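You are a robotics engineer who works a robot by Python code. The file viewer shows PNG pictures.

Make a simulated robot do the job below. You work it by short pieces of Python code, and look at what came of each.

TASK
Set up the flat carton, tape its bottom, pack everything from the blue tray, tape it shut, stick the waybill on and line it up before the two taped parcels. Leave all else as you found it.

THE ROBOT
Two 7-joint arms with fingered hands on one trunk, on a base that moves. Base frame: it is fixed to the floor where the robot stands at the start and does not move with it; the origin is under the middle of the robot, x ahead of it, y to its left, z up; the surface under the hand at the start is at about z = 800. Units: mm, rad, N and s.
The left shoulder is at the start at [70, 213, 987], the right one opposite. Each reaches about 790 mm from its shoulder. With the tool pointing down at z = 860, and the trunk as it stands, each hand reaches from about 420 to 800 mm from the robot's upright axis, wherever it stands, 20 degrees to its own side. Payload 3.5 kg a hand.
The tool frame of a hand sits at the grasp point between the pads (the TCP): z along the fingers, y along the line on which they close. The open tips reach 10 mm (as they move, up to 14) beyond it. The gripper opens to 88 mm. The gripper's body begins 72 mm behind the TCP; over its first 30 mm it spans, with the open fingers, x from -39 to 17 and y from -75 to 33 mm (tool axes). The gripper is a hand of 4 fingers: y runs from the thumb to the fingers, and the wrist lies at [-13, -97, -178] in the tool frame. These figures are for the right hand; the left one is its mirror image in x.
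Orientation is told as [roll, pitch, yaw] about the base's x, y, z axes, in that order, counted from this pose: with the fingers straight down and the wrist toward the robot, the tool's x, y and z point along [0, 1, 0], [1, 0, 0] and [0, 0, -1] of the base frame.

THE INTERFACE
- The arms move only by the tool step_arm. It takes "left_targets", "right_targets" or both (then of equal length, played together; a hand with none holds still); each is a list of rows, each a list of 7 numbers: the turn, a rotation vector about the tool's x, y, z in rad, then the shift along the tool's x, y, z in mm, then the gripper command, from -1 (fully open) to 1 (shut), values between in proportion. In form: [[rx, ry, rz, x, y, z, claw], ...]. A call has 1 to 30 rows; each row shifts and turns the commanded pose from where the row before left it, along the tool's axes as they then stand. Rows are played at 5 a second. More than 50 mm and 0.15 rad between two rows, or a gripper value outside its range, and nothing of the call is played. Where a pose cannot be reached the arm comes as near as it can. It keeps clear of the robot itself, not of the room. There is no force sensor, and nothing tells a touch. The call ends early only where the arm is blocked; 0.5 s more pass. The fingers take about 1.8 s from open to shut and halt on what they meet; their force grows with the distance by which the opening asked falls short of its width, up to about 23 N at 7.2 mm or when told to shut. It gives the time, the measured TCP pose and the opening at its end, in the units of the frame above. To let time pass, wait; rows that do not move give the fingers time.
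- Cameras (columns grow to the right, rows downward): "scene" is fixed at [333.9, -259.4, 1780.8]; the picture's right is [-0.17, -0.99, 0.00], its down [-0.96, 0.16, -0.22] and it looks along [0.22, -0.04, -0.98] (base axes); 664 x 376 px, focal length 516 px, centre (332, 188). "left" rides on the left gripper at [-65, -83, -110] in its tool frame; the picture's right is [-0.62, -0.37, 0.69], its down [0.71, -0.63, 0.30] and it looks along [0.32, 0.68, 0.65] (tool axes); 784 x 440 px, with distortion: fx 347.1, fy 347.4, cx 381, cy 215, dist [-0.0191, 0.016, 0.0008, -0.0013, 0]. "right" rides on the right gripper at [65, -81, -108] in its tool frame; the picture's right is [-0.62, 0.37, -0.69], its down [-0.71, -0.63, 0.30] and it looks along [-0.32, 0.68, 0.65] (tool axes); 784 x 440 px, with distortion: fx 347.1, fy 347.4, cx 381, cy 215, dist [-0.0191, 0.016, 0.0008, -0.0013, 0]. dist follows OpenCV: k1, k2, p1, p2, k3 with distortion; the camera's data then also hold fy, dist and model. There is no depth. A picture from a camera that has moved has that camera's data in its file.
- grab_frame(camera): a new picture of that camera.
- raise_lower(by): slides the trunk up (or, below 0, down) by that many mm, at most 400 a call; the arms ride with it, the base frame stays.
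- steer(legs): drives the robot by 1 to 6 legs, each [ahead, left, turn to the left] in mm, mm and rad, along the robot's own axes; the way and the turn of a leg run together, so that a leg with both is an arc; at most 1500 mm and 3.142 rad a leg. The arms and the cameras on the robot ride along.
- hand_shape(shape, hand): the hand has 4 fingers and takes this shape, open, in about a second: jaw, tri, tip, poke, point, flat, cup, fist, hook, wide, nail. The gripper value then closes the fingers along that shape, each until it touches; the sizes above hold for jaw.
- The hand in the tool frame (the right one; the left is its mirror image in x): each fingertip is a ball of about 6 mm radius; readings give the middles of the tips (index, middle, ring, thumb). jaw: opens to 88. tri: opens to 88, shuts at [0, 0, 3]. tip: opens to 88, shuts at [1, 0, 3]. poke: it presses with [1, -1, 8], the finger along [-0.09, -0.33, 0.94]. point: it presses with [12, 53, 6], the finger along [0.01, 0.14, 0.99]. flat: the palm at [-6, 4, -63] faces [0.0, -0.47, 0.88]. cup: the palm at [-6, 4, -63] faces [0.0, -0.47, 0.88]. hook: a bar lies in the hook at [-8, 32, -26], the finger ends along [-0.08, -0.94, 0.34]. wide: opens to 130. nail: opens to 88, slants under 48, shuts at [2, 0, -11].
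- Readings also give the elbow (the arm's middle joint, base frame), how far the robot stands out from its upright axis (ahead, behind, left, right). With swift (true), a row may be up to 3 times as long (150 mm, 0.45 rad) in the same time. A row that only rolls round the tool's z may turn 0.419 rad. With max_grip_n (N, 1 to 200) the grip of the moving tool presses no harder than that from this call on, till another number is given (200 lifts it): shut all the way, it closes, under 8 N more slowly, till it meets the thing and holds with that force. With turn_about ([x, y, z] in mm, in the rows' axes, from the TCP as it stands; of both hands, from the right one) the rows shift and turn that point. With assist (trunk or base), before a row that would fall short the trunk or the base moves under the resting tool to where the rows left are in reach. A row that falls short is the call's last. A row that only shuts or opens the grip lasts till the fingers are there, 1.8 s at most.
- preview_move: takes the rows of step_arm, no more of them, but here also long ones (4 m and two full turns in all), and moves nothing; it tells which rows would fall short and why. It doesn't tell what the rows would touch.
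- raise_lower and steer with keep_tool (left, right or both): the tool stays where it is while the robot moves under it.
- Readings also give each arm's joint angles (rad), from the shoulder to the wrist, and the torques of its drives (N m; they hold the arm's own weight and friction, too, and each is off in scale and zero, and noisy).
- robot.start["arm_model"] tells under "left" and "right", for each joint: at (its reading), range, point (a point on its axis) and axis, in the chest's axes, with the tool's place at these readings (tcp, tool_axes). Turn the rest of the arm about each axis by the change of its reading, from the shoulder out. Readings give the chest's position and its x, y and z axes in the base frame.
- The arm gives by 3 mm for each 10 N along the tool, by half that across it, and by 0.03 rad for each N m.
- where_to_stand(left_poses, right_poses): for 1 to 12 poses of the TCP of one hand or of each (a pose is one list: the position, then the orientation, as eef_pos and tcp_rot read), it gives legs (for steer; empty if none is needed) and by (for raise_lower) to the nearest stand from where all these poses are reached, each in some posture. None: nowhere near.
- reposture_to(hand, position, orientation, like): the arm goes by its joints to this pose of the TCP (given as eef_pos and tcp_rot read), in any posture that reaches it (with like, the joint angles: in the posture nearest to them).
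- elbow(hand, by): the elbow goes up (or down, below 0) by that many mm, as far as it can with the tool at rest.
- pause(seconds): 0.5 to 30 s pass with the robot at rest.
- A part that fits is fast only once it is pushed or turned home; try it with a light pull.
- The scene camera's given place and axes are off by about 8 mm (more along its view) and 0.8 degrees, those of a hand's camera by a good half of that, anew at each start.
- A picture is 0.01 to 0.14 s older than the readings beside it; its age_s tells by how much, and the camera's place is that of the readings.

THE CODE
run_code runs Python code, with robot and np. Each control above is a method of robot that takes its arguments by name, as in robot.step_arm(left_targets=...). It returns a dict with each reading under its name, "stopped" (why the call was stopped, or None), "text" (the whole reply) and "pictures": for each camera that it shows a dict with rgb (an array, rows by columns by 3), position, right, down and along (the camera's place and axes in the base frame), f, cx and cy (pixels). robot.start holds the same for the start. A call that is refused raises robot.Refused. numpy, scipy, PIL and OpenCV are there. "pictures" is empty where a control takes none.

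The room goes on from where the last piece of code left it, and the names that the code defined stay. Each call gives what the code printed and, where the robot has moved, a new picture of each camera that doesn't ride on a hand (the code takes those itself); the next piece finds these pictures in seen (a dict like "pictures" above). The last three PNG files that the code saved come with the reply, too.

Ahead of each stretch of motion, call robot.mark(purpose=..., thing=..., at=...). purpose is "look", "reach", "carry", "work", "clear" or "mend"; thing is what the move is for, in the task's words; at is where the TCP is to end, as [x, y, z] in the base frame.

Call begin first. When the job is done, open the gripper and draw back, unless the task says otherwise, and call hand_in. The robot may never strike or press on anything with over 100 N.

Request:
begin()

```text
The code runs in /workdir/runs/start0.
time: 0.0
left_eef_pos: [419.3, 118.2, 950.0]
left_tcp_rot: [0.0, 0.002, 0.0]
left_grip_width: 87.8
left_shape: jaw
left_fingertips: [[-5.1, 48.6, 2.0], [8.6, 49.9, 2.9], [23.2, 50.2, 0.8], [-0.5, -50.0, 1.7]]
left_joint angles: [2.964, 0.36, 0.764, 2.264, 0.78, -0.258, 0.148]
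left_joint torques: [6.9, -0.2, 2.55, -4.76, 0.08, 0.42, 0.07]
left_elbow: [139.5, 299.6, 1260.4]
right_eef_pos: [450.3, -336.0, 957.1]
right_tcp_rot: [0.0, 0.002, 0.0]
right_grip_width: 87.6
right_shape: jaw
right_fingertips: [[5.5, 49.6, 1.9], [-9.6, 50.1, 2.7], [-23.4, 50.4, -0.1], [0.2, -50.3, 0.9]]
right_joint angles: [2.964, -0.089, -0.684, 2.073, -0.572, -0.342, -0.241]
right_joint torques: [8.38, -1.25, -0.5, -6.9, -0.38, 0.63, 0.15]
right_elbow: [142.7, -207.9, 1272.0]
trunk travel left (down, up): [-550.0, 290.0]
robot x, y, heading: [0.3, 1.3, 0.005]
stands out: [514.0, 265.0, 368.0, 392.0]
chest position: [1.6, -0.1, 986.7]
chest axes: [[1.0, 0.0, -0.0021], [0.0, 1.0, 0.0003], [0.0021, -0.0003, 1.0]]
at 0 s; pictures: scene
```

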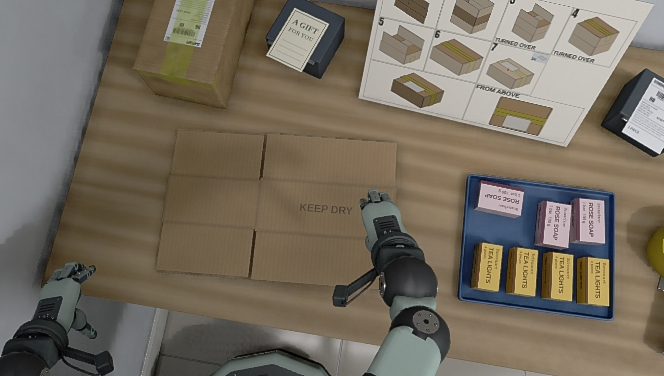

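```python
from PIL import Image
import json
print({k:(v if k not in('pictures','text') else '...') for k,v in robot.start.items()})
P={}
for c in ['scene','left','right']:
    r=robot.grab_frame(camera=c)
    p=r['pictures'][c]; P[c]=p
    print(c,{k:v for k,v in p.items() if k!='rgb'})
    im=Image.fromarray(p['rgb']); 
    im.resize((im.width*2,im.height*2),Image.LANCZOS).save(f'{c}0.png')
```

```text
{'stopped': None, 'text': '...', 'time': 0.0, 'left_eef_pos': [419.3, 118.2, 950.0], 'left_tcp_rot': [0.0, 0.002, 0.0], 'left_grip_width': 87.8, 'left_shape': 'jaw', 'left_fingertips': [[-5.1, 48.6, 2.0], [8.6, 49.9, 2.9], [23.2, 50.2, 0.8], [-0.5, -50.0, 1.7]], 'left_joint angles': [2.964, 0.36, 0.764, 2.264, 0.78, -0.258, 0.148], 'left_joint torques': [6.9, -0.2, 2.55, -4.76, 0.08, 0.42, 0.07], 'left_elbow': [139.5, 299.6, 1260.4], 'right_eef_pos': [450.3, -336.0, 957.1], 'right_tcp_rot': [0.0, 0.002, 0.0], 'right_grip_width': 87.6, 'right_shape': 'jaw', 'right_fingertips': [[5.5, 49.6, 1.9], [-9.6, 50.1, 2.7], [-23.4, 50.4, -0.1], [0.2, -50.3, 0.9]], 'right_joint angles': [2.964, -0.089, -0.684, 2.073, -0.572, -0.342, -0.241], 'right_joint torques': [8.38, -1.25, -0.5, -6.9, -0.38, 0.63, 0.15], 'right_elbow': [142.7, -207.9, 1272.0], 'trunk travel left (down, up)': [-550.0, 290.0], 'robot x, y, heading': [0.3, 1.3, 0.005], 'stands out': [514.0, 265.0, 368.0, 392.0], 'chest position': [1.6, -0.1, 986.7], 'chest axes': [[1.0, 0.0, -0.0021], [0.0, 1.0, 0.0003], [0.0021, -0.0003, 1.0]], 'pictures': '...', 'arm_model': {'left': {'at': [2.96339, 0.35901, 0.76393, 2.26334, 0.78069, -0.25831, 0.14853], 'range': [[-1.15192, 2.96706], [-0.40143, 2.56563], [-2.56563, 2.56563], [0.03491, 2.51327], [-1.46608, 1.46608], [-2.00713, 2.00713], [-3.00197, 3.00197]], 'point': [[68.0, 145.7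, 0.3], [68.0, 213.2, 0.2], [82.5, 244.3, 81.8], [138.2, 298.2, 275.5], [261.0, 133.9, 186.9], [317.8, 131.1, 142.3], [351.1, 131.1, 98.4]], 'axis': [[0.0, -1.0, 0.0003], [-0.9845, 0.0, 0.1752], [-0.1641, -0.3517, -0.9216], [0.6366, 0.676, -0.3713], [0.6075, -0.1429, 0.7814], [-0.1179, -0.989, -0.0892], [-0.6043, 0.0002, 0.7967]], 'slides': [False, False, False, False, False, False, False], 'tcp': [415.3, 118.5, -35.3], 'tool_axes': [[0.0, 1.0, -0.0002], [1.0, 0.0, 0.0031], [0.0031, -0.0002, -1.0]]}, 'right': {'at': [2.96339, -0.08901, -0.68365, 2.07415, -0.57264, -0.34226, -0.24155], 'range': [[-1.15192, 2.96706], [-0.40143, 2.56563], [-2.56563, 2.56563], [0.03491, 2.51327], [-1.46608, 1.46608], [-2.00713, 2.00713], [-3.00197, 3.00197]], 'point': [[68.0, -145.1, 0.3], [68.0, -212.6, 0.4], [83.4, -204.7, 87.2], [141.8, -204.5, 287.4], [288.4, -342.7, 190.7], [348.4, -348.5, 150.7], [381.6, -348.5, 106.9]], 'axis': [[0.0, -1.0, 0.0003], [0.9845, 0.0, -0.1752], [0.1745, 0.0892, 0.9806], [0.6098, 0.7721, -0.1788], [-0.5258, 0.2253, -0.8203], [-0.1911, -0.9709, -0.1442], [0.6043, -0.0006, -0.7967]], 'slides': [False, False, False, False, False, False, False], 'tcp': [445.8, -336.0, -26.8], 'tool_axes': [[0.0005, 1.0, -0.0004], [1.0, -0.0005, 0.0031], [0.0031, -0.0004, -1.0]]}}}
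scene {'position': array([ 333.9, -259.4, 1780.8]), 'right': array([-0.1691, -0.9856,  0.    ]), 'down': array([-0.9614,  0.1649, -0.2203]), 'along': array([ 0.2171, -0.0372, -0.9754]), 'f': 516.5, 'cx': 332.0, 'cy': 188.0, 'age_s': 0.034}
left {'position': array([ 335.4,   51.6, 1058.1]), 'right': array([-0.3689, -0.6211, -0.6915]), 'down': array([-0.6313,  0.7133, -0.3041]), 'along': array([ 0.6822,  0.3245, -0.6552]), 'f': 347.1, 'cx': 381.0, 'cy': 215.0, 'fy': 347.4, 'dist': array([-0.0191,  0.016 ,  0.0008, -0.0013,  0.    ]), 'model': 'radial', 'age_s': 0.044}
right {'position': array([ 369.5, -272.9, 1066.2]), 'right': array([ 0.3694, -0.6198,  0.6924]), 'down': array([-0.6306, -0.7145, -0.303 ]), 'along': array([ 0.6825, -0.3246, -0.6548]), 'f': 347.1, 'cx': 381.0, 'cy': 215.0, 'fy': 347.4, 'dist': array([-0.0191,  0.016 ,  0.0008, -0.0013,  0.    ]), 'model': 'radial', 'age_s': 0.03}
at 0 s; pictures: scene0.png, left0.png, right0.png
```

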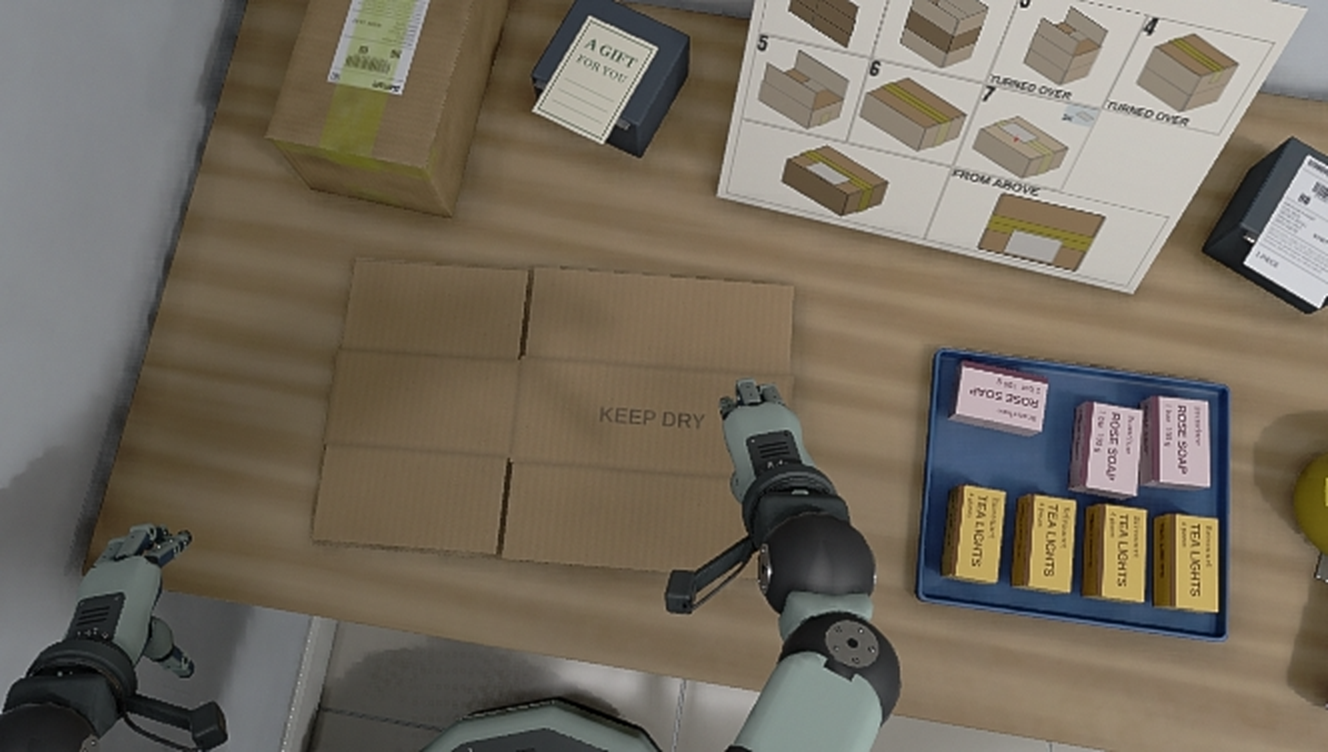

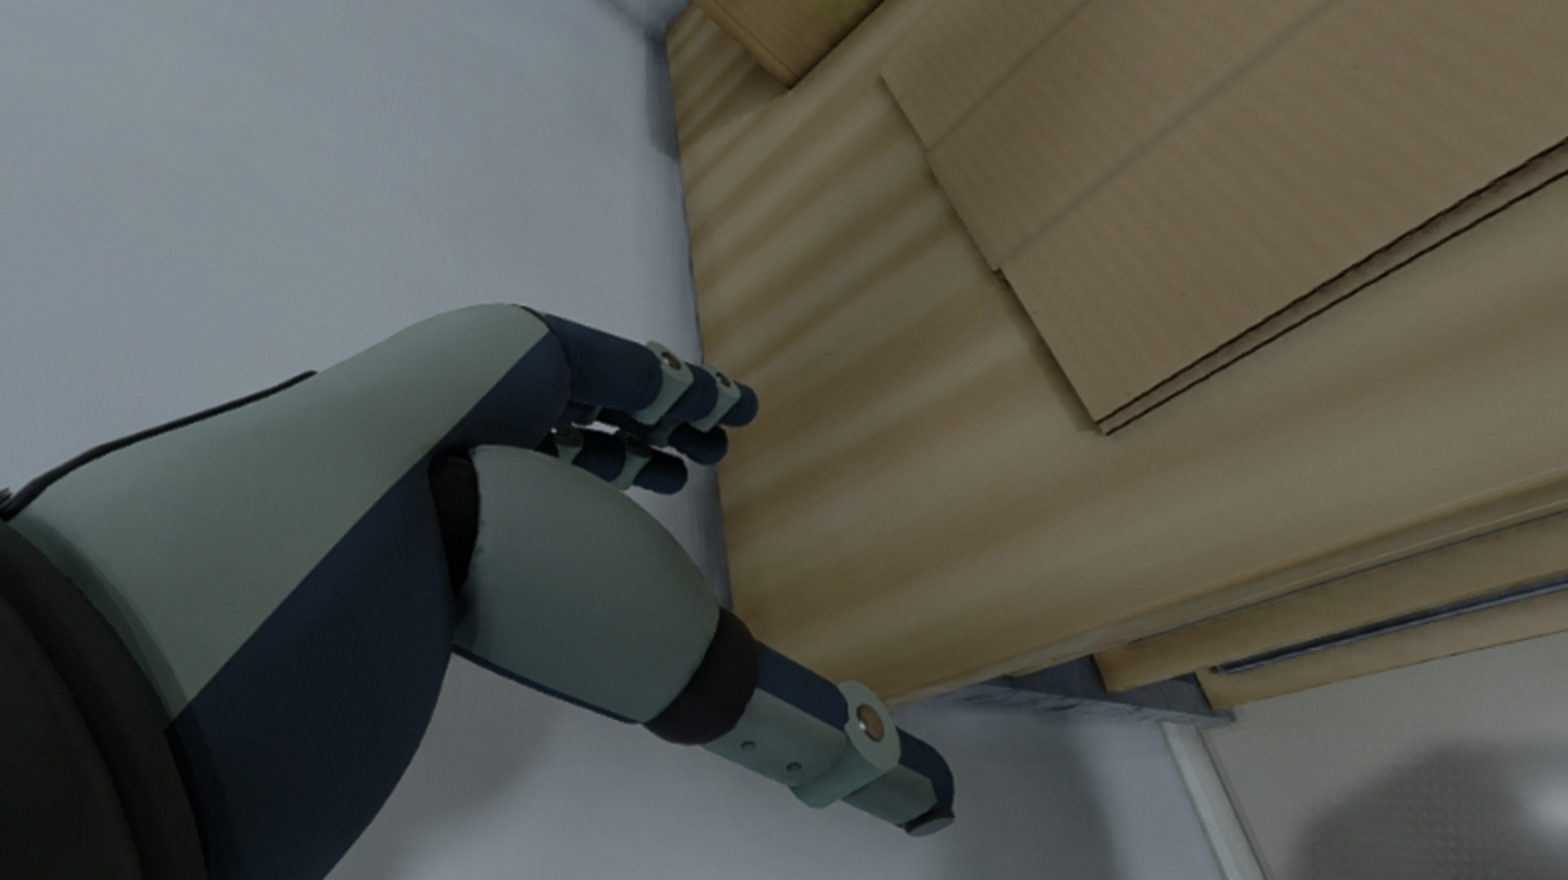

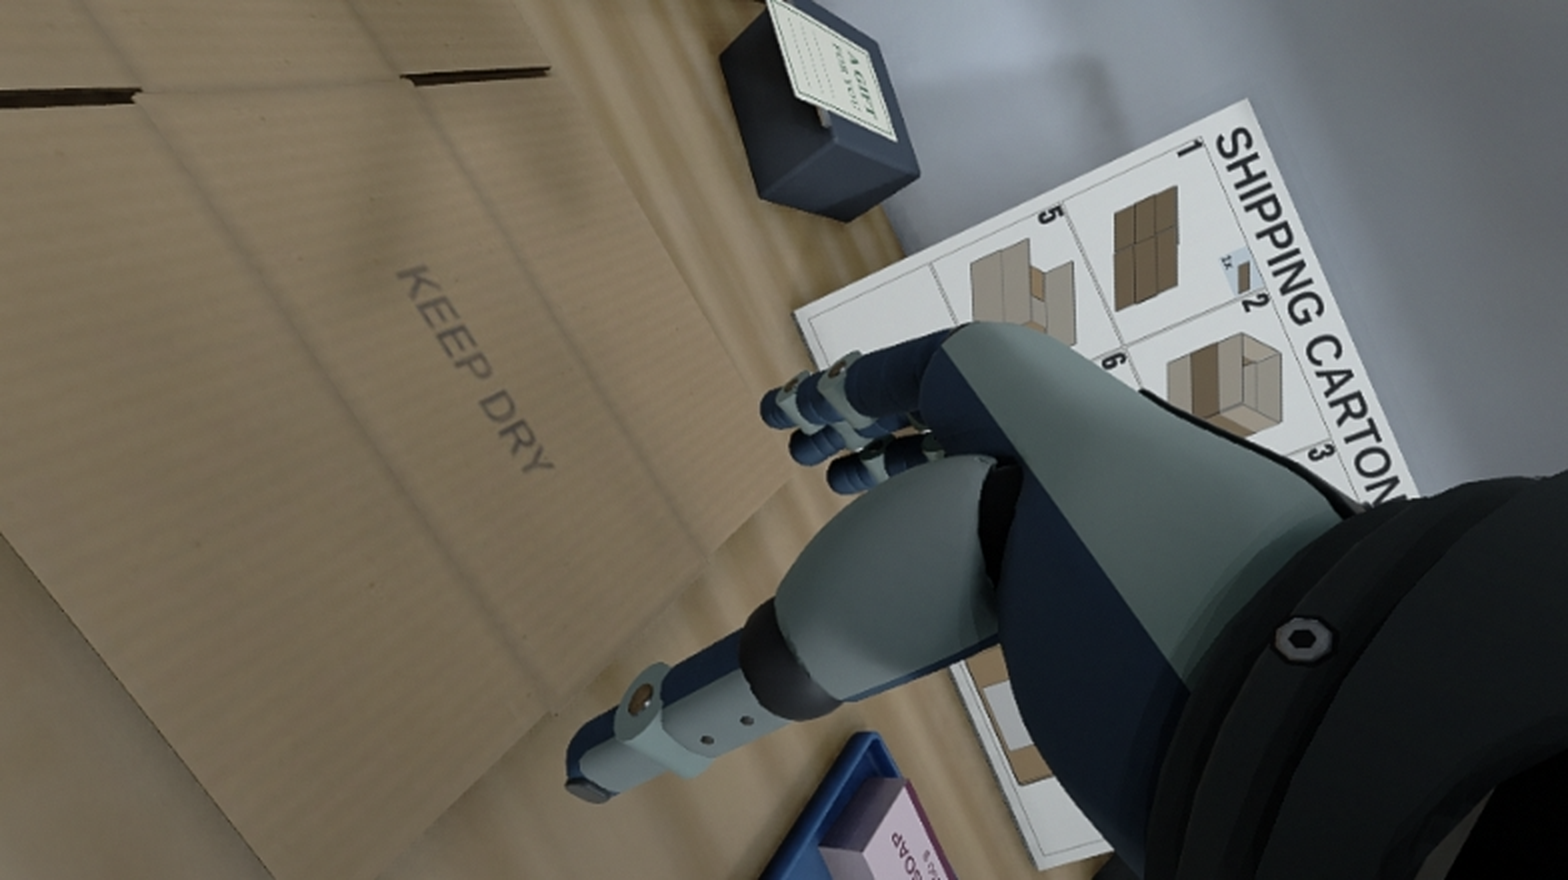

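```python
import cv2, os
from scipy.spatial.transform import Rotation as Rot, Slerp
np.set_printoptions(precision=1,suppress=True,linewidth=160)
def cam_R(p):
    R=np.array([p['right'],p['down'],p['along']],float).T
    U,S,Vt=np.linalg.svd(R); return U@Vt
def cam_K(p): return np.array([[p['f'],0,p['cx']],[0,p.get('fy',p['f']),p['cy']],[0,0,1.]])
def cam_D(p): return np.array(p.get('dist',np.zeros(5)),float)
def ray(p,u,v):
    n=cv2.undistortPoints(np.array([[[u,v]]],float),cam_K(p),cam_D(p))[0,0]
    d=cam_R(p)@np.array([n[0],n[1],1.]); return np.array(p['position'],float),d/np.linalg.norm(d)
def bp(p,u,v,z):
    o,d=ray(p,u,v); return o+d*(z-o[2])/d[2]
def proj(p,X):
    X=np.atleast_2d(np.array(X,float)); Xc=(X-p['position'])@cam_R(p)
    uv,_=cv2.projectPoints(Xc.reshape(-1,1,3),np.zeros(3),np.zeros(3),cam_K(p),cam_D(p))
    return uv.reshape(-1,2)
def tri(obs):
    A=np.zeros((3,3));b=np.zeros(3);rs=[]
    for p,u,v in obs:
        o,d=ray(p,u,v);M=np.eye(3)-np.outer(d,d);A+=M;b+=M@o;rs.append((o,M))
    X=np.linalg.solve(A,b); return X,[float(np.linalg.norm(M@(X-o))) for o,M in rs]
def crop(p,x0,y0,x1,y1,s,name,grid=True):
    im=cv2.resize(p['rgb'][y0:y1,x0:x1],None,fx=s,fy=s,interpolation=cv2.INTER_CUBIC).copy()
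    if grid:
        st=20 if (x1-x0)<330 else 50
        for x in range((x0//st+1)*st,x1,st):
            X=int((x-x0+.5)*s); cv2.line(im,(X,0),(X,8),(255,0,0),1); cv2.putText(im,str(x),(X-12,20),0,0.4,(255,0,0),1)
        for y in range((y0//st+1)*st,y1,st):
            Y=int((y-y0+.5)*s); cv2.line(im,(0,Y),(8,Y),(255,0,0),1); cv2.putText(im,str(y),(10,Y+4),0,0.4,(255,0,0),1)
    Image.fromarray(im).save(name)
crop(P['scene'],340,0,664,170,5,'a.png')
crop(P['scene'],100,0,360,130,5,'b.png')
crop(P['scene'],440,150,664,376,5,'c.png')
```

```text
at 0 s; pictures: a.png, b.png, c.png
```

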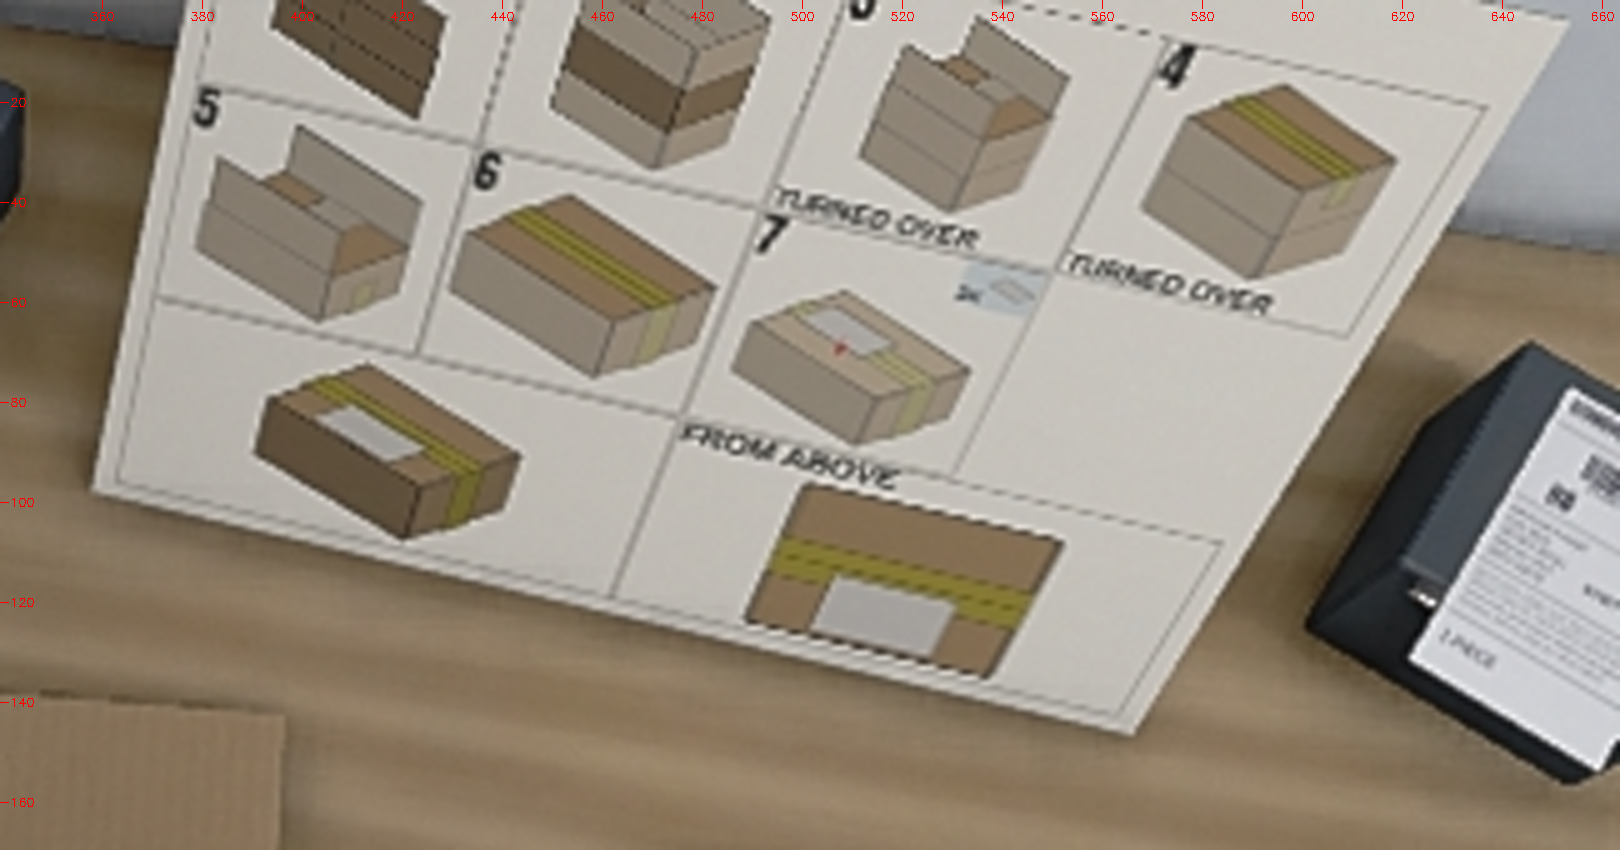

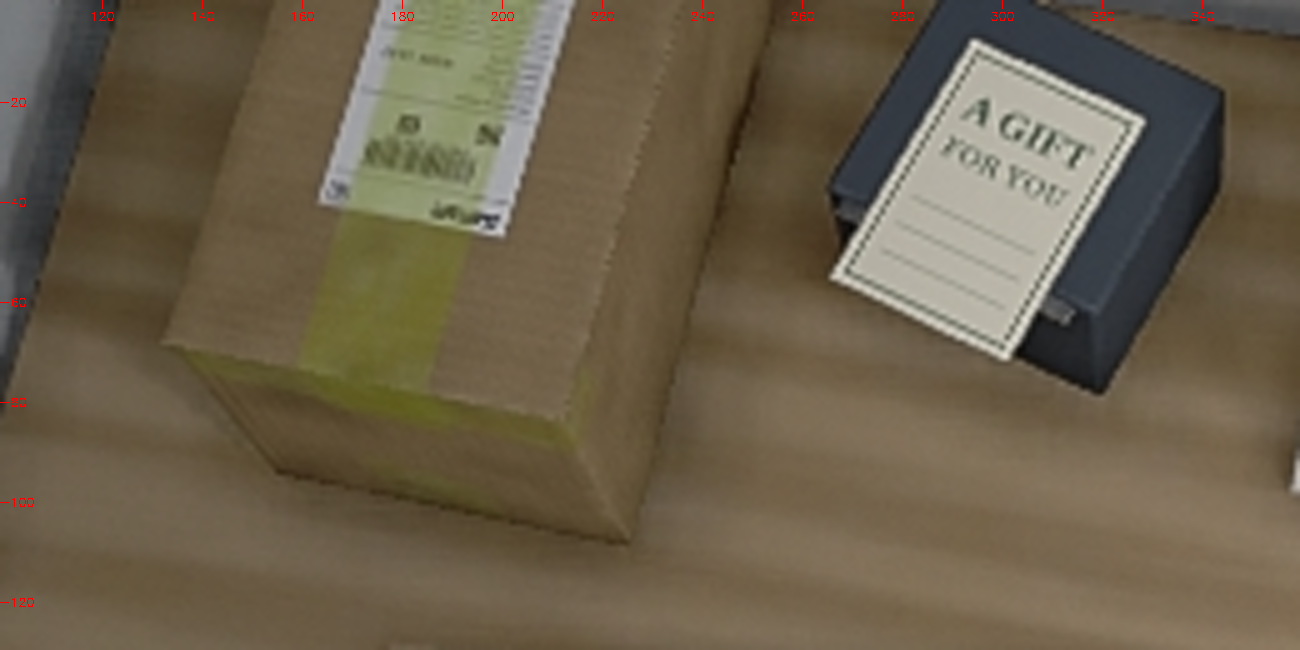

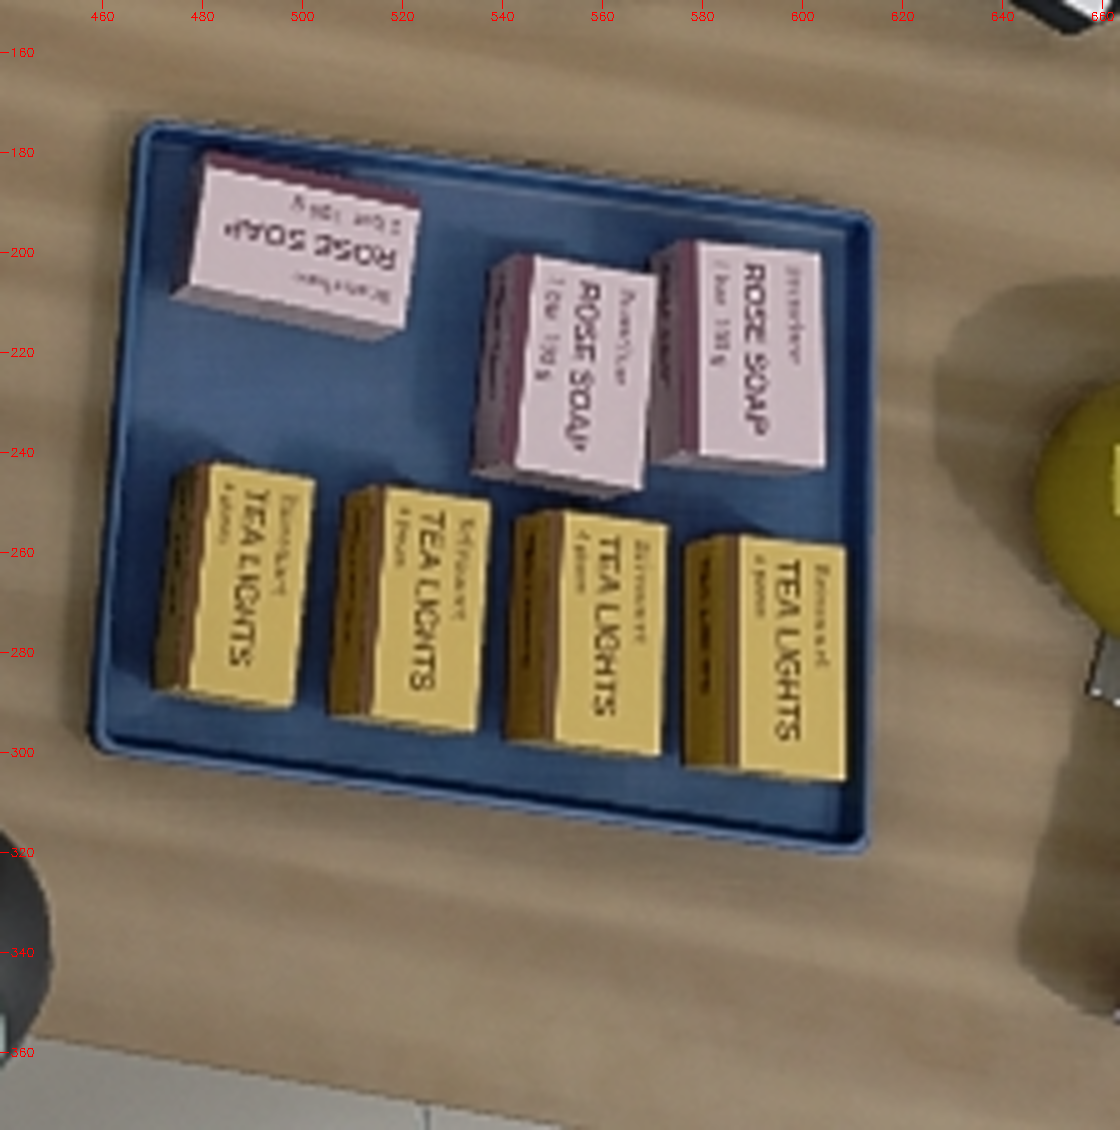

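```python
def topview(p,z,xr,yr,s,name,grid=50):
    xs=np.arange(xr[1],xr[0],-1/s); ys=np.arange(yr[1],yr[0],-1/s)
    Xg,Yg=np.meshgrid(xs,ys,indexing='ij')
    pts=np.stack([Xg,Yg,np.full_like(Xg,z)],-1).reshape(-1,3)
    Xc=(pts-p['position'])@cam_R(p)
    x=Xc[:,0]/Xc[:,2];y=Xc[:,1]/Xc[:,2];k=cam_D(p);r2=x*x+y*y
    rad=1+k[0]*r2+k[1]*r2**2
    xd=x*rad+2*k[2]*x*y+k[3]*(r2+2*x*x); yd=y*rad+k[2]*(r2+2*y*y)+2*k[3]*x*y
    K=cam_K(p);u=K[0,0]*xd+K[0,2];v=K[1,1]*yd+K[1,2]
    bad=(Xc[:,2]<=1)|(r2>3);u[bad]=-10;v[bad]=-10
    im=cv2.remap(p['rgb'],u.reshape(Xg.shape).astype(np.float32),v.reshape(Xg.shape).astype(np.float32),cv2.INTER_CUBIC)
    if grid:
        ov=im.copy()
        for x in range(int(np.ceil(xr[0]/grid))*grid,int(xr[1]),grid):
            r=int((xr[1]-x)*s); cv2.line(ov,(0,r),(im.shape[1],r),(0,255,255),1); cv2.putText(im,str(x),(2,r-2),0,0.4,(255,0,0),1); cv2.putText(ov,str(x),(2,r-2),0,0.4,(255,0,0),1)
        for y in range(int(np.ceil(yr[0]/grid))*grid,int(yr[1]),grid):
            c=int((yr[1]-y)*s); cv2.line(ov,(c,0),(c,im.shape[0]),(0,255,255),1); cv2.putText(im,str(y),(c+2,12),0,0.4,(255,0,0),1); cv2.putText(ov,str(y),(c+2,12),0,0.4,(255,0,0),1)
        im=cv2.addWeighted(im,0.75,ov,0.25,0)
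    if name: Image.fromarray(im).save(name)
    return im
topview(P['scene'],800,(200,1050),(-1050,450),1.1,'a.png')
S=P['scene'];L=P['left'];R=P['right']
print(tri([(S,178,129.5),(L,440,37)]))
print(tri([(S,157,270),(L,550,211)]))
print(tri([(S,397,143),(R,395,237)]))
print(tri([(S,266,134),(R,275,38)]))
print(tri([(S,261,178),(R,202,40)]))
print(tri([(S,255,229.5),(R,69,47)]))
print(tri([(S,225.5,108),(L,395,44)]))
print(tri([(S,358.5,97.5),(R,397,156)]))
print(tri([(S,566.5,146.5),(R,520,434)]))
```

```text
(array([722.2, -12.2, 803.7]), [2.726665346941274, 2.7266653469413717])
(array([452.3,  50.7, 823.5]), [4.927722867098694, 4.927722867098618])
(array([ 618.8, -430.5,  817.9]), [6.699730280996088, 6.699730280996184])
(array([ 676.8, -190.2,  820.4]), [2.980895937752302, 2.980895937752337])
(array([ 589.2, -170.7,  831. ]), [4.714645666274746, 4.714645666274756])
(array([ 496.9, -148.9,  836.3]), [8.793596782542709, 8.793596782542702])
(array([770.8, -41.8, 799. ]), [71.5586853941257, 71.55868539412563])
(array([ 722.9, -377.1,  815.5]), [2.591482725266161, 2.5914827252661246])
(array([ 567.2, -768.5,  794.5]), [9.90350964455115, 9.903509644551221])
at 0 s; pictures: a.png
```

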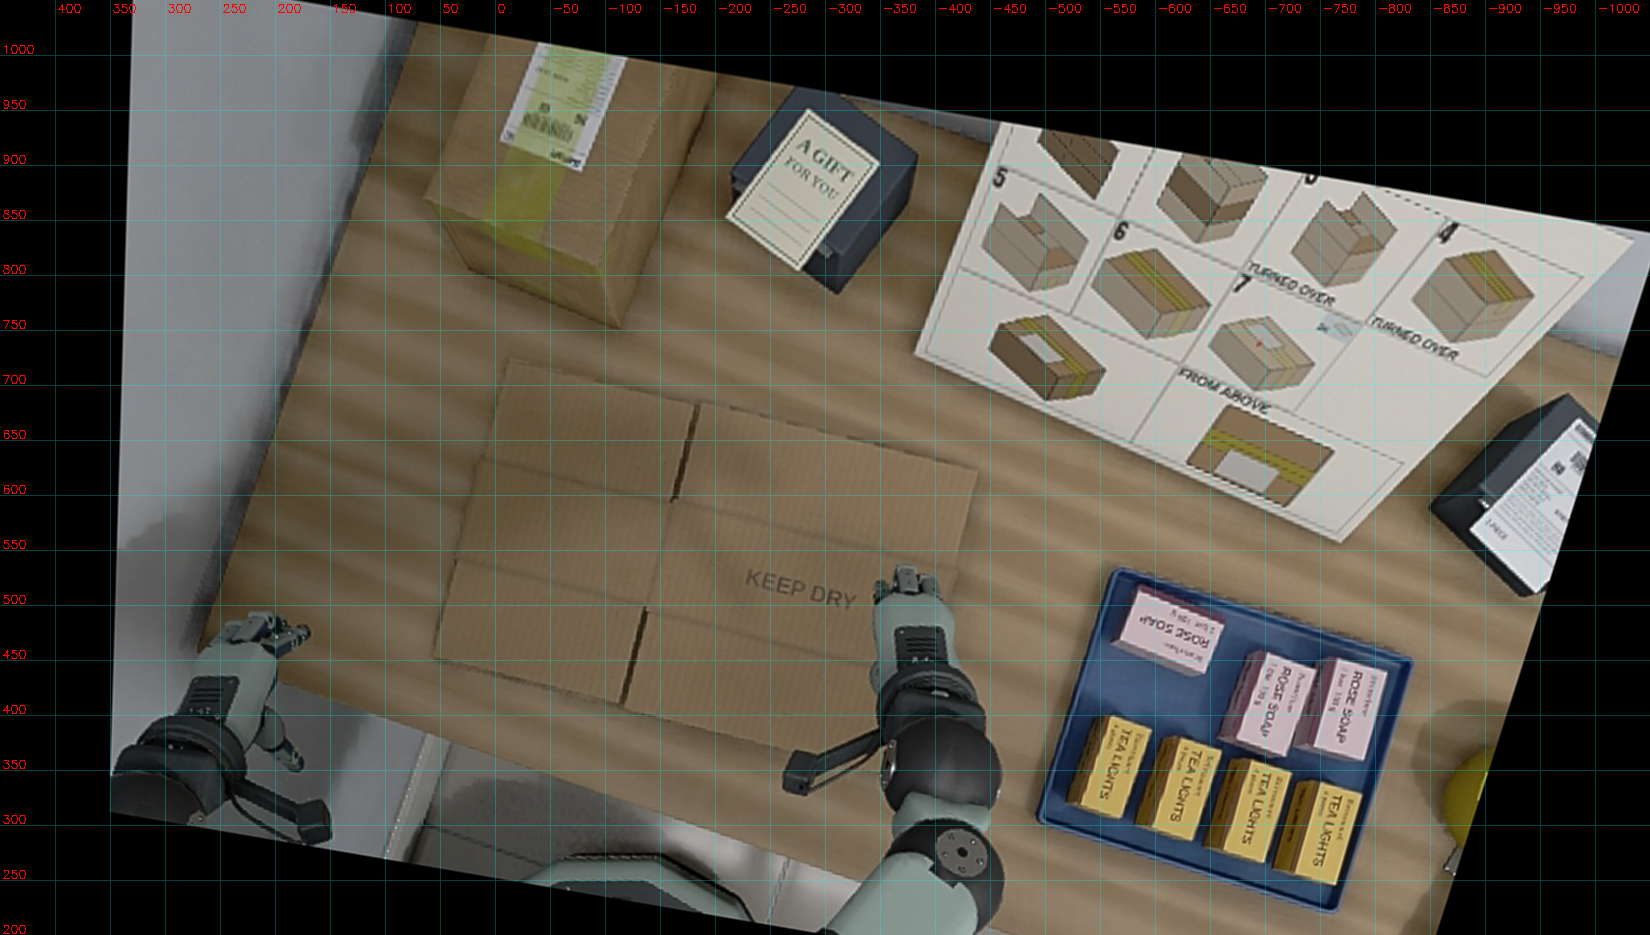

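```python
import time
R0=np.array([[0,1,0],[1,0,0],[0,0,-1.]]).T
def rpy2R(a): return Rot.from_euler('xyz',a).as_matrix()@R0
def R2rpy(Rm): return Rot.from_matrix(Rm@R0.T).as_euler('xyz')
ST={'r':robot.start}
def meas(h,r=None):
    r=r or ST['r']; return np.array(r[h+'_eef_pos'],float),rpy2R(r[h+'_tcp_rot'])
PICS=[]
def grab(c,save=None,s=2):
    r=robot.grab_frame(camera=c); p=r['pictures'][c]; p['cam']=c
    if 'left_eef_pos' in r: ST['r']=r
    p['rd']={k:v for k,v in ST['r'].items() if k not in('pictures','text','arm_model')}
    PICS.append(p); p['id']=len(PICS)-1
    if save: 
        H,W=p['rgb'].shape[:2]; crop(p,0,0,W,H,s,save)
    return p
for c in ['scene','left','right']: grab(c)
print(PICS[0]['rd'].keys())
crop(PICS[1],420,0,784,240,4,'a.png')
crop(PICS[2],0,0,420,440,3,'b.png')
crop(PICS[0],140,110,420,300,5,'c.png')
```

```text
dict_keys(['stopped', 'time', 'left_eef_pos', 'left_tcp_rot', 'left_grip_width', 'left_shape', 'left_fingertips', 'left_joint angles', 'left_joint torques', 'left_elbow', 'right_eef_pos', 'right_tcp_rot', 'right_grip_width', 'right_shape', 'right_fingertips', 'right_joint angles', 'right_joint torques', 'right_elbow', 'trunk travel left (down, up)', 'robot x, y, heading', 'stands out', 'chest position', 'chest axes'])
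at 0 s; pictures: a.png, b.png, c.png
```

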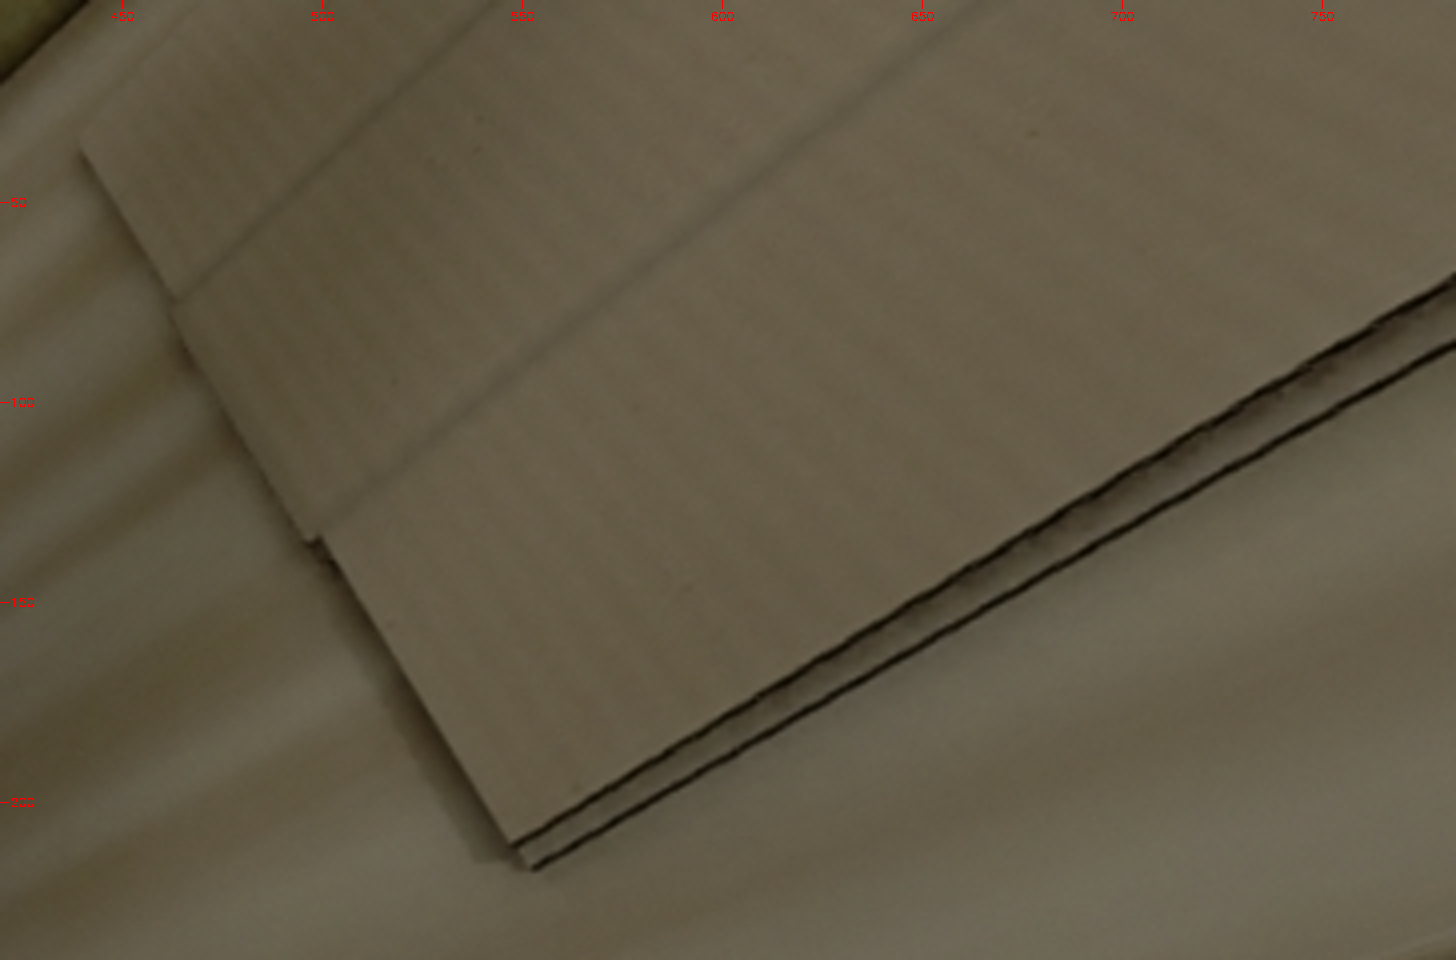

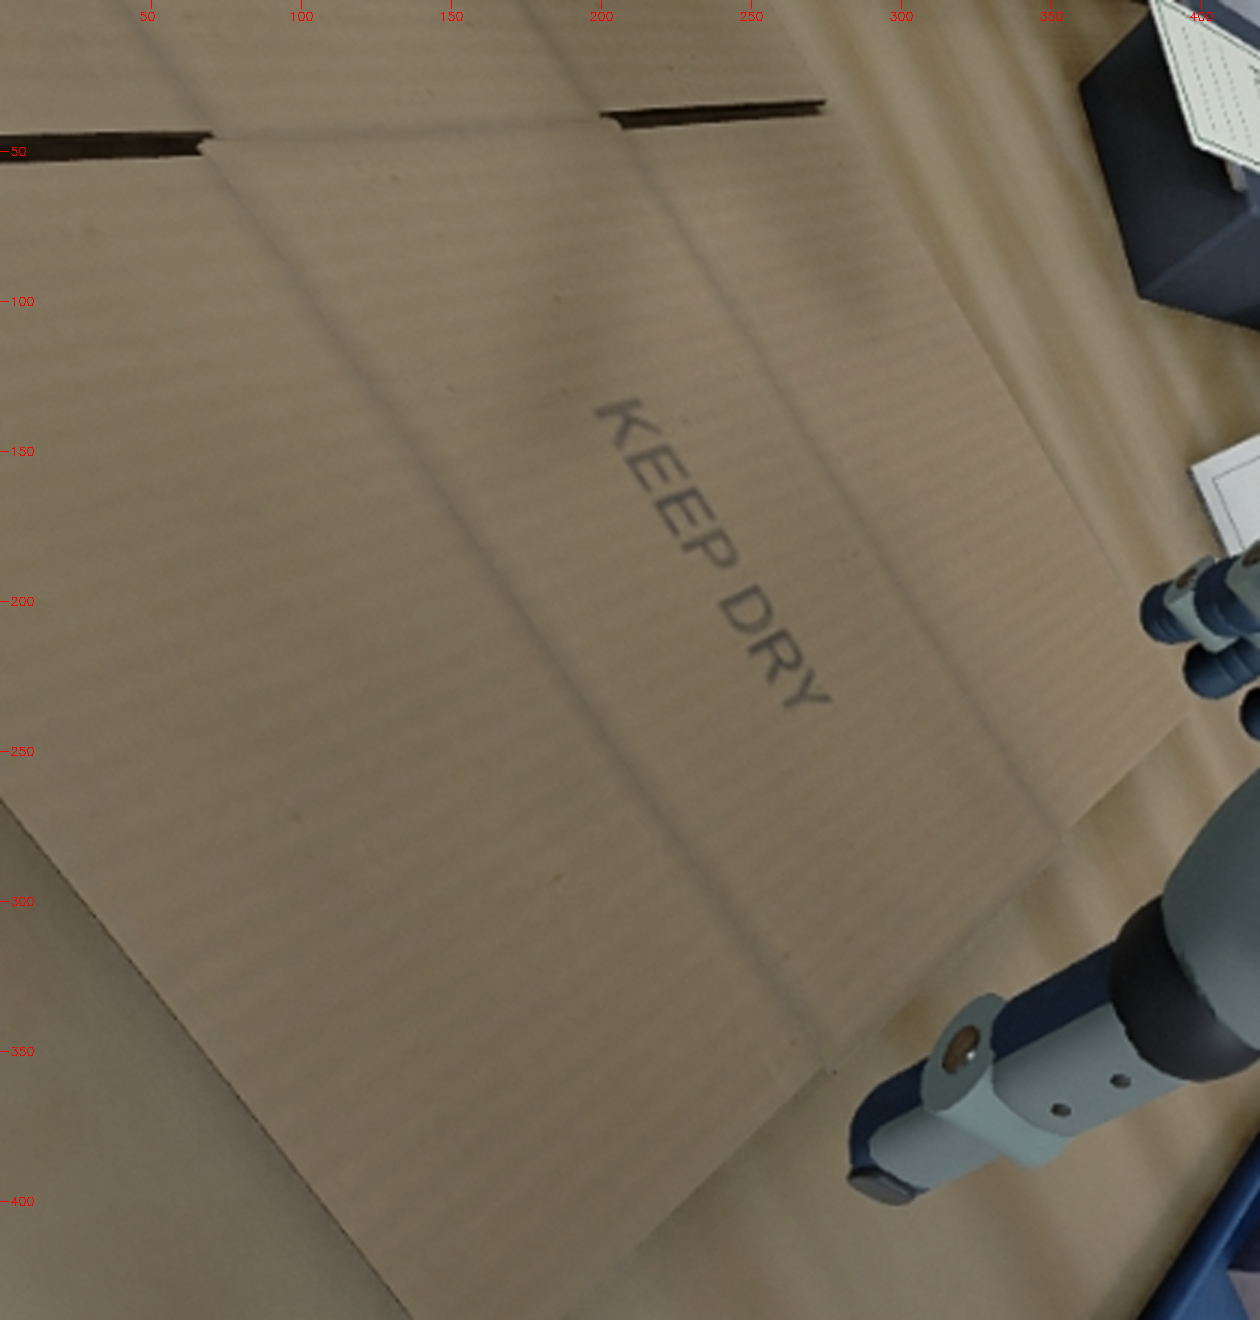

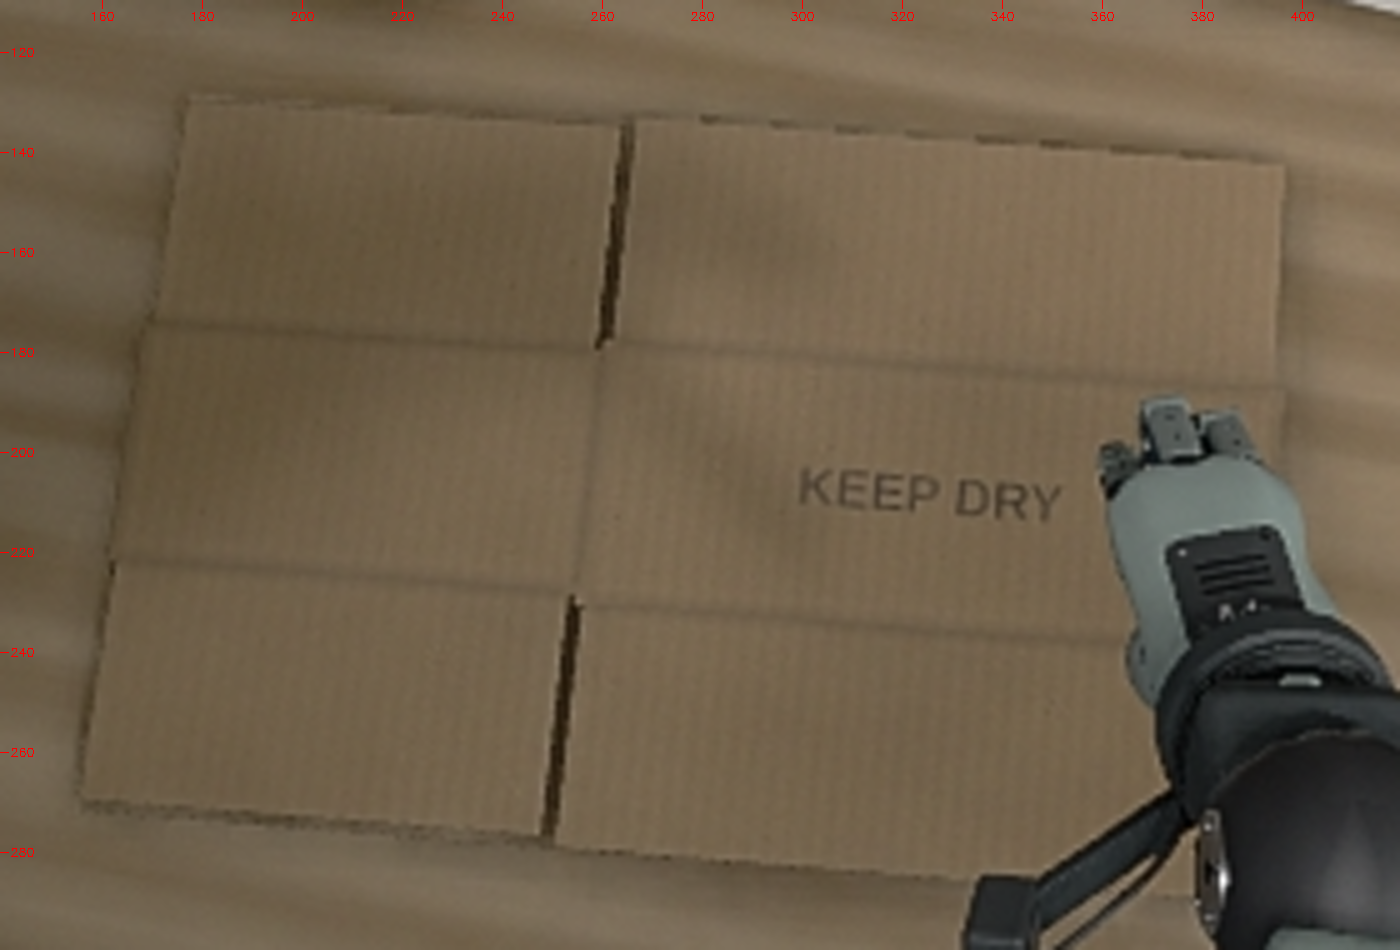

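```python
S=PICS[0]
g=cv2.cvtColor(S['rgb'],cv2.COLOR_RGB2LAB).astype(float)
pts=[]
for u in list(range(90,150,6))+list(range(175,375,6))+list(range(455,540,6)):
    v0=int(295+(u-82)*0.168)
    seg=g[v0-7:min(v0+8,376),u-1:u+2,2].mean(1); d=-np.diff(seg); i=d.argmax()
    w=np.clip(d[max(i-1,0):i+2],0,None); vv=v0-7+0.5+(w*np.arange(max(i-1,0),max(i-1,0)+len(w))).sum()/w.sum()
    pts.append(bp(S,u,vv,800))
pts=np.array(pts); k=np.polyfit(pts[:,1],pts[:,0],1); print(k, np.degrees(np.arctan(k[0])), np.abs(np.polyval(k,pts[:,1])-pts[:,0]).max())
for uv in [(359,97.5),(566.5,146.5),(123,0),(42,283),(155,94),(225.5,108),(157,270),(178,129.5),(396.5,142.5)]:
    print(uv,bp(S,*uv,800))
```

```text
[  0.3 362.7] 19.073951484029113 1.0977446083846303
(359, 97.5) [ 728.3 -382.6  800. ]
(566.5, 146.5) [ 556.7 -769.3  800. ]
(123, 0) [1030.1   71.   800. ]
(42, 283) [464.4 268.2 800. ]
(155, 94) [805.8  24.3 800. ]
(225.5, 108) [ 751.6 -113.1  800. ]
(157, 270) [452.1  54.  800. ]
(178, 129.5) [722.3 -13.8 800. ]
(396.5, 142.5) [ 621.9 -438.8  800. ]
at 0 s; pictures: none, as the robot has not moved
```

```python
TH=np.radians(-19.07)
RT=Rot.from_euler('z',TH).as_matrix()   # table frame -> base
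def T2B(p): return np.array(p,float)@RT.T
def B2T(p): return np.array(p,float)@RT
def rot(ax,deg): return Rot.from_euler(ax,deg,degrees=True).as_matrix()
def OR(yaw=0,pitch=0,roll=0): return rot('z',yaw)@rot('y',pitch)@rot('x',roll)@R0   # in table frame
def measT(h,r=None):
    p,Rm=meas(h,r); return B2T(p),RT.T@Rm
def toT(p):
    if p.get('T'): return p
    q=dict(p); q['T']=True
    for k in ['position','right','down','along']: q[k]=B2T(p[k])
    return q
PICS[:]=[toT(p) for p in PICS]
def grab(c,save=None,s=2):
    r=robot.grab_frame(camera=c); p=r['pictures'][c]; p['cam']=c
    if 'left_eef_pos' in r: ST['r']=r
    p['rd']={k:v for k,v in ST['r'].items() if k not in('pictures','text','arm_model')}
    p=toT(p); PICS.append(p); p['id']=len(PICS)-1
    if save: 
        H,W=p['rgb'].shape[:2]; crop(p,0,0,W,H,s,save)
    return p
CMD={}; GR={'left':-1.,'right':-1.}
def sync(h=None):
    for k in ([h] if h else ['left','right']): CMD[k]=measT(k)
def baseT():
    x,y,a=ST['r']['robot x, y, heading']; q=B2T([x,y,0]); return q[0],q[1],a-TH
def show():
    r=ST['r']
    for h in ['left','right']:
        p,Rm=measT(h); e=Rot.from_matrix(Rm@R0.T).as_euler('xyz',degrees=True)
        s=''
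        if h in CMD: s=f" err {p-CMD[h][0]} {np.degrees(Rot.from_matrix(Rm@CMD[h][1].T).as_rotvec())}"
        print(h,p,'rpy',e,'w',r[h+'_grip_width'],r[h+'_shape'],'elb',B2T(r[h+'_elbow']),s)
    print('t',r['time'],'base',np.round(baseT(),3).tolist(),'chest z',r['chest position'][2],'stopped',r['stopped'])
def drive_to(n,t,hd=0.,**kw):
    n0,t0,a0=baseT(); d=rot('z',-np.degrees(a0))[:2,:2]@np.array([n-n0,t-t0]); th=hd-a0
    if abs(th)>1e-4:
        M=np.array([[np.sin(th),-(1-np.cos(th))],[1-np.cos(th),np.sin(th)]])/th; d=np.linalg.solve(M,d)
    r=robot.steer(legs=[[float(d[0]),float(d[1]),float(th)]],**kw); ST['r']=r; sync(); return r
def mark(purpose,thing,atT): robot.mark(purpose=purpose,thing=thing,at=[float(v) for v in T2B(atT)])
sync(); show()
mark('reach','flat carton',[450,-436,957])
r=drive_to(0,-100,0); print(r['text'][:300]); show()
grab('left','a.png');grab('right','b.png');grab('scene');
```

```text
left [357.7 248.7 950. ] rpy [-0.   0.1 19.1] w 87.8 jaw elb [  34.   328.7 1260.4]  err [0. 0. 0.] [0. 0. 0.]
right [ 535.4 -170.4  957.1] rpy [-0.   0.1 19.1] w 87.6 jaw elb [ 202.8 -149.9 1272. ]  err [0. 0. 0.] [0. 0. 0.]
t 0.0 base [-0.141, 1.327, 0.338] chest z 986.7 stopped None
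time: 1.9
left_eef_pos: [401.6, -123.4, 950.6]
left_tcp_rot: [0.0, 0.002, -0.337]
left_grip_width: 87.8
left_shape: jaw
left_fingertips: [[-5.1, 48.6, 2.0], [8.6, 49.9, 2.9], [23.2, 50.2, 0.8], [-0.5, -50.0, 1.7]]
left_joint angles: [2.964, 0.358, 0.764, 2.262, 0.78, -0.262, 0.148]
left_joint torque
left [419.9  14.6 950.6] rpy [-0.   0.1 -0.2] w 87.8 jaw elb [ 140.2  195.  1260.4]  err [0. 0. 0.] [0. 0. 0.]
right [ 448.4 -440.5  957.1] rpy [ 0.1  0.1 -0.2] w 87.6 jaw elb [ 142.4 -307.8 1274.7]  err [0. 0. 0.] [0. 0. 0.]
t 1.9 base [-3.622, -101.239, -0.001] chest z 986.6 stopped None
at 2 s; pictures: scene, a.png, b.png
```

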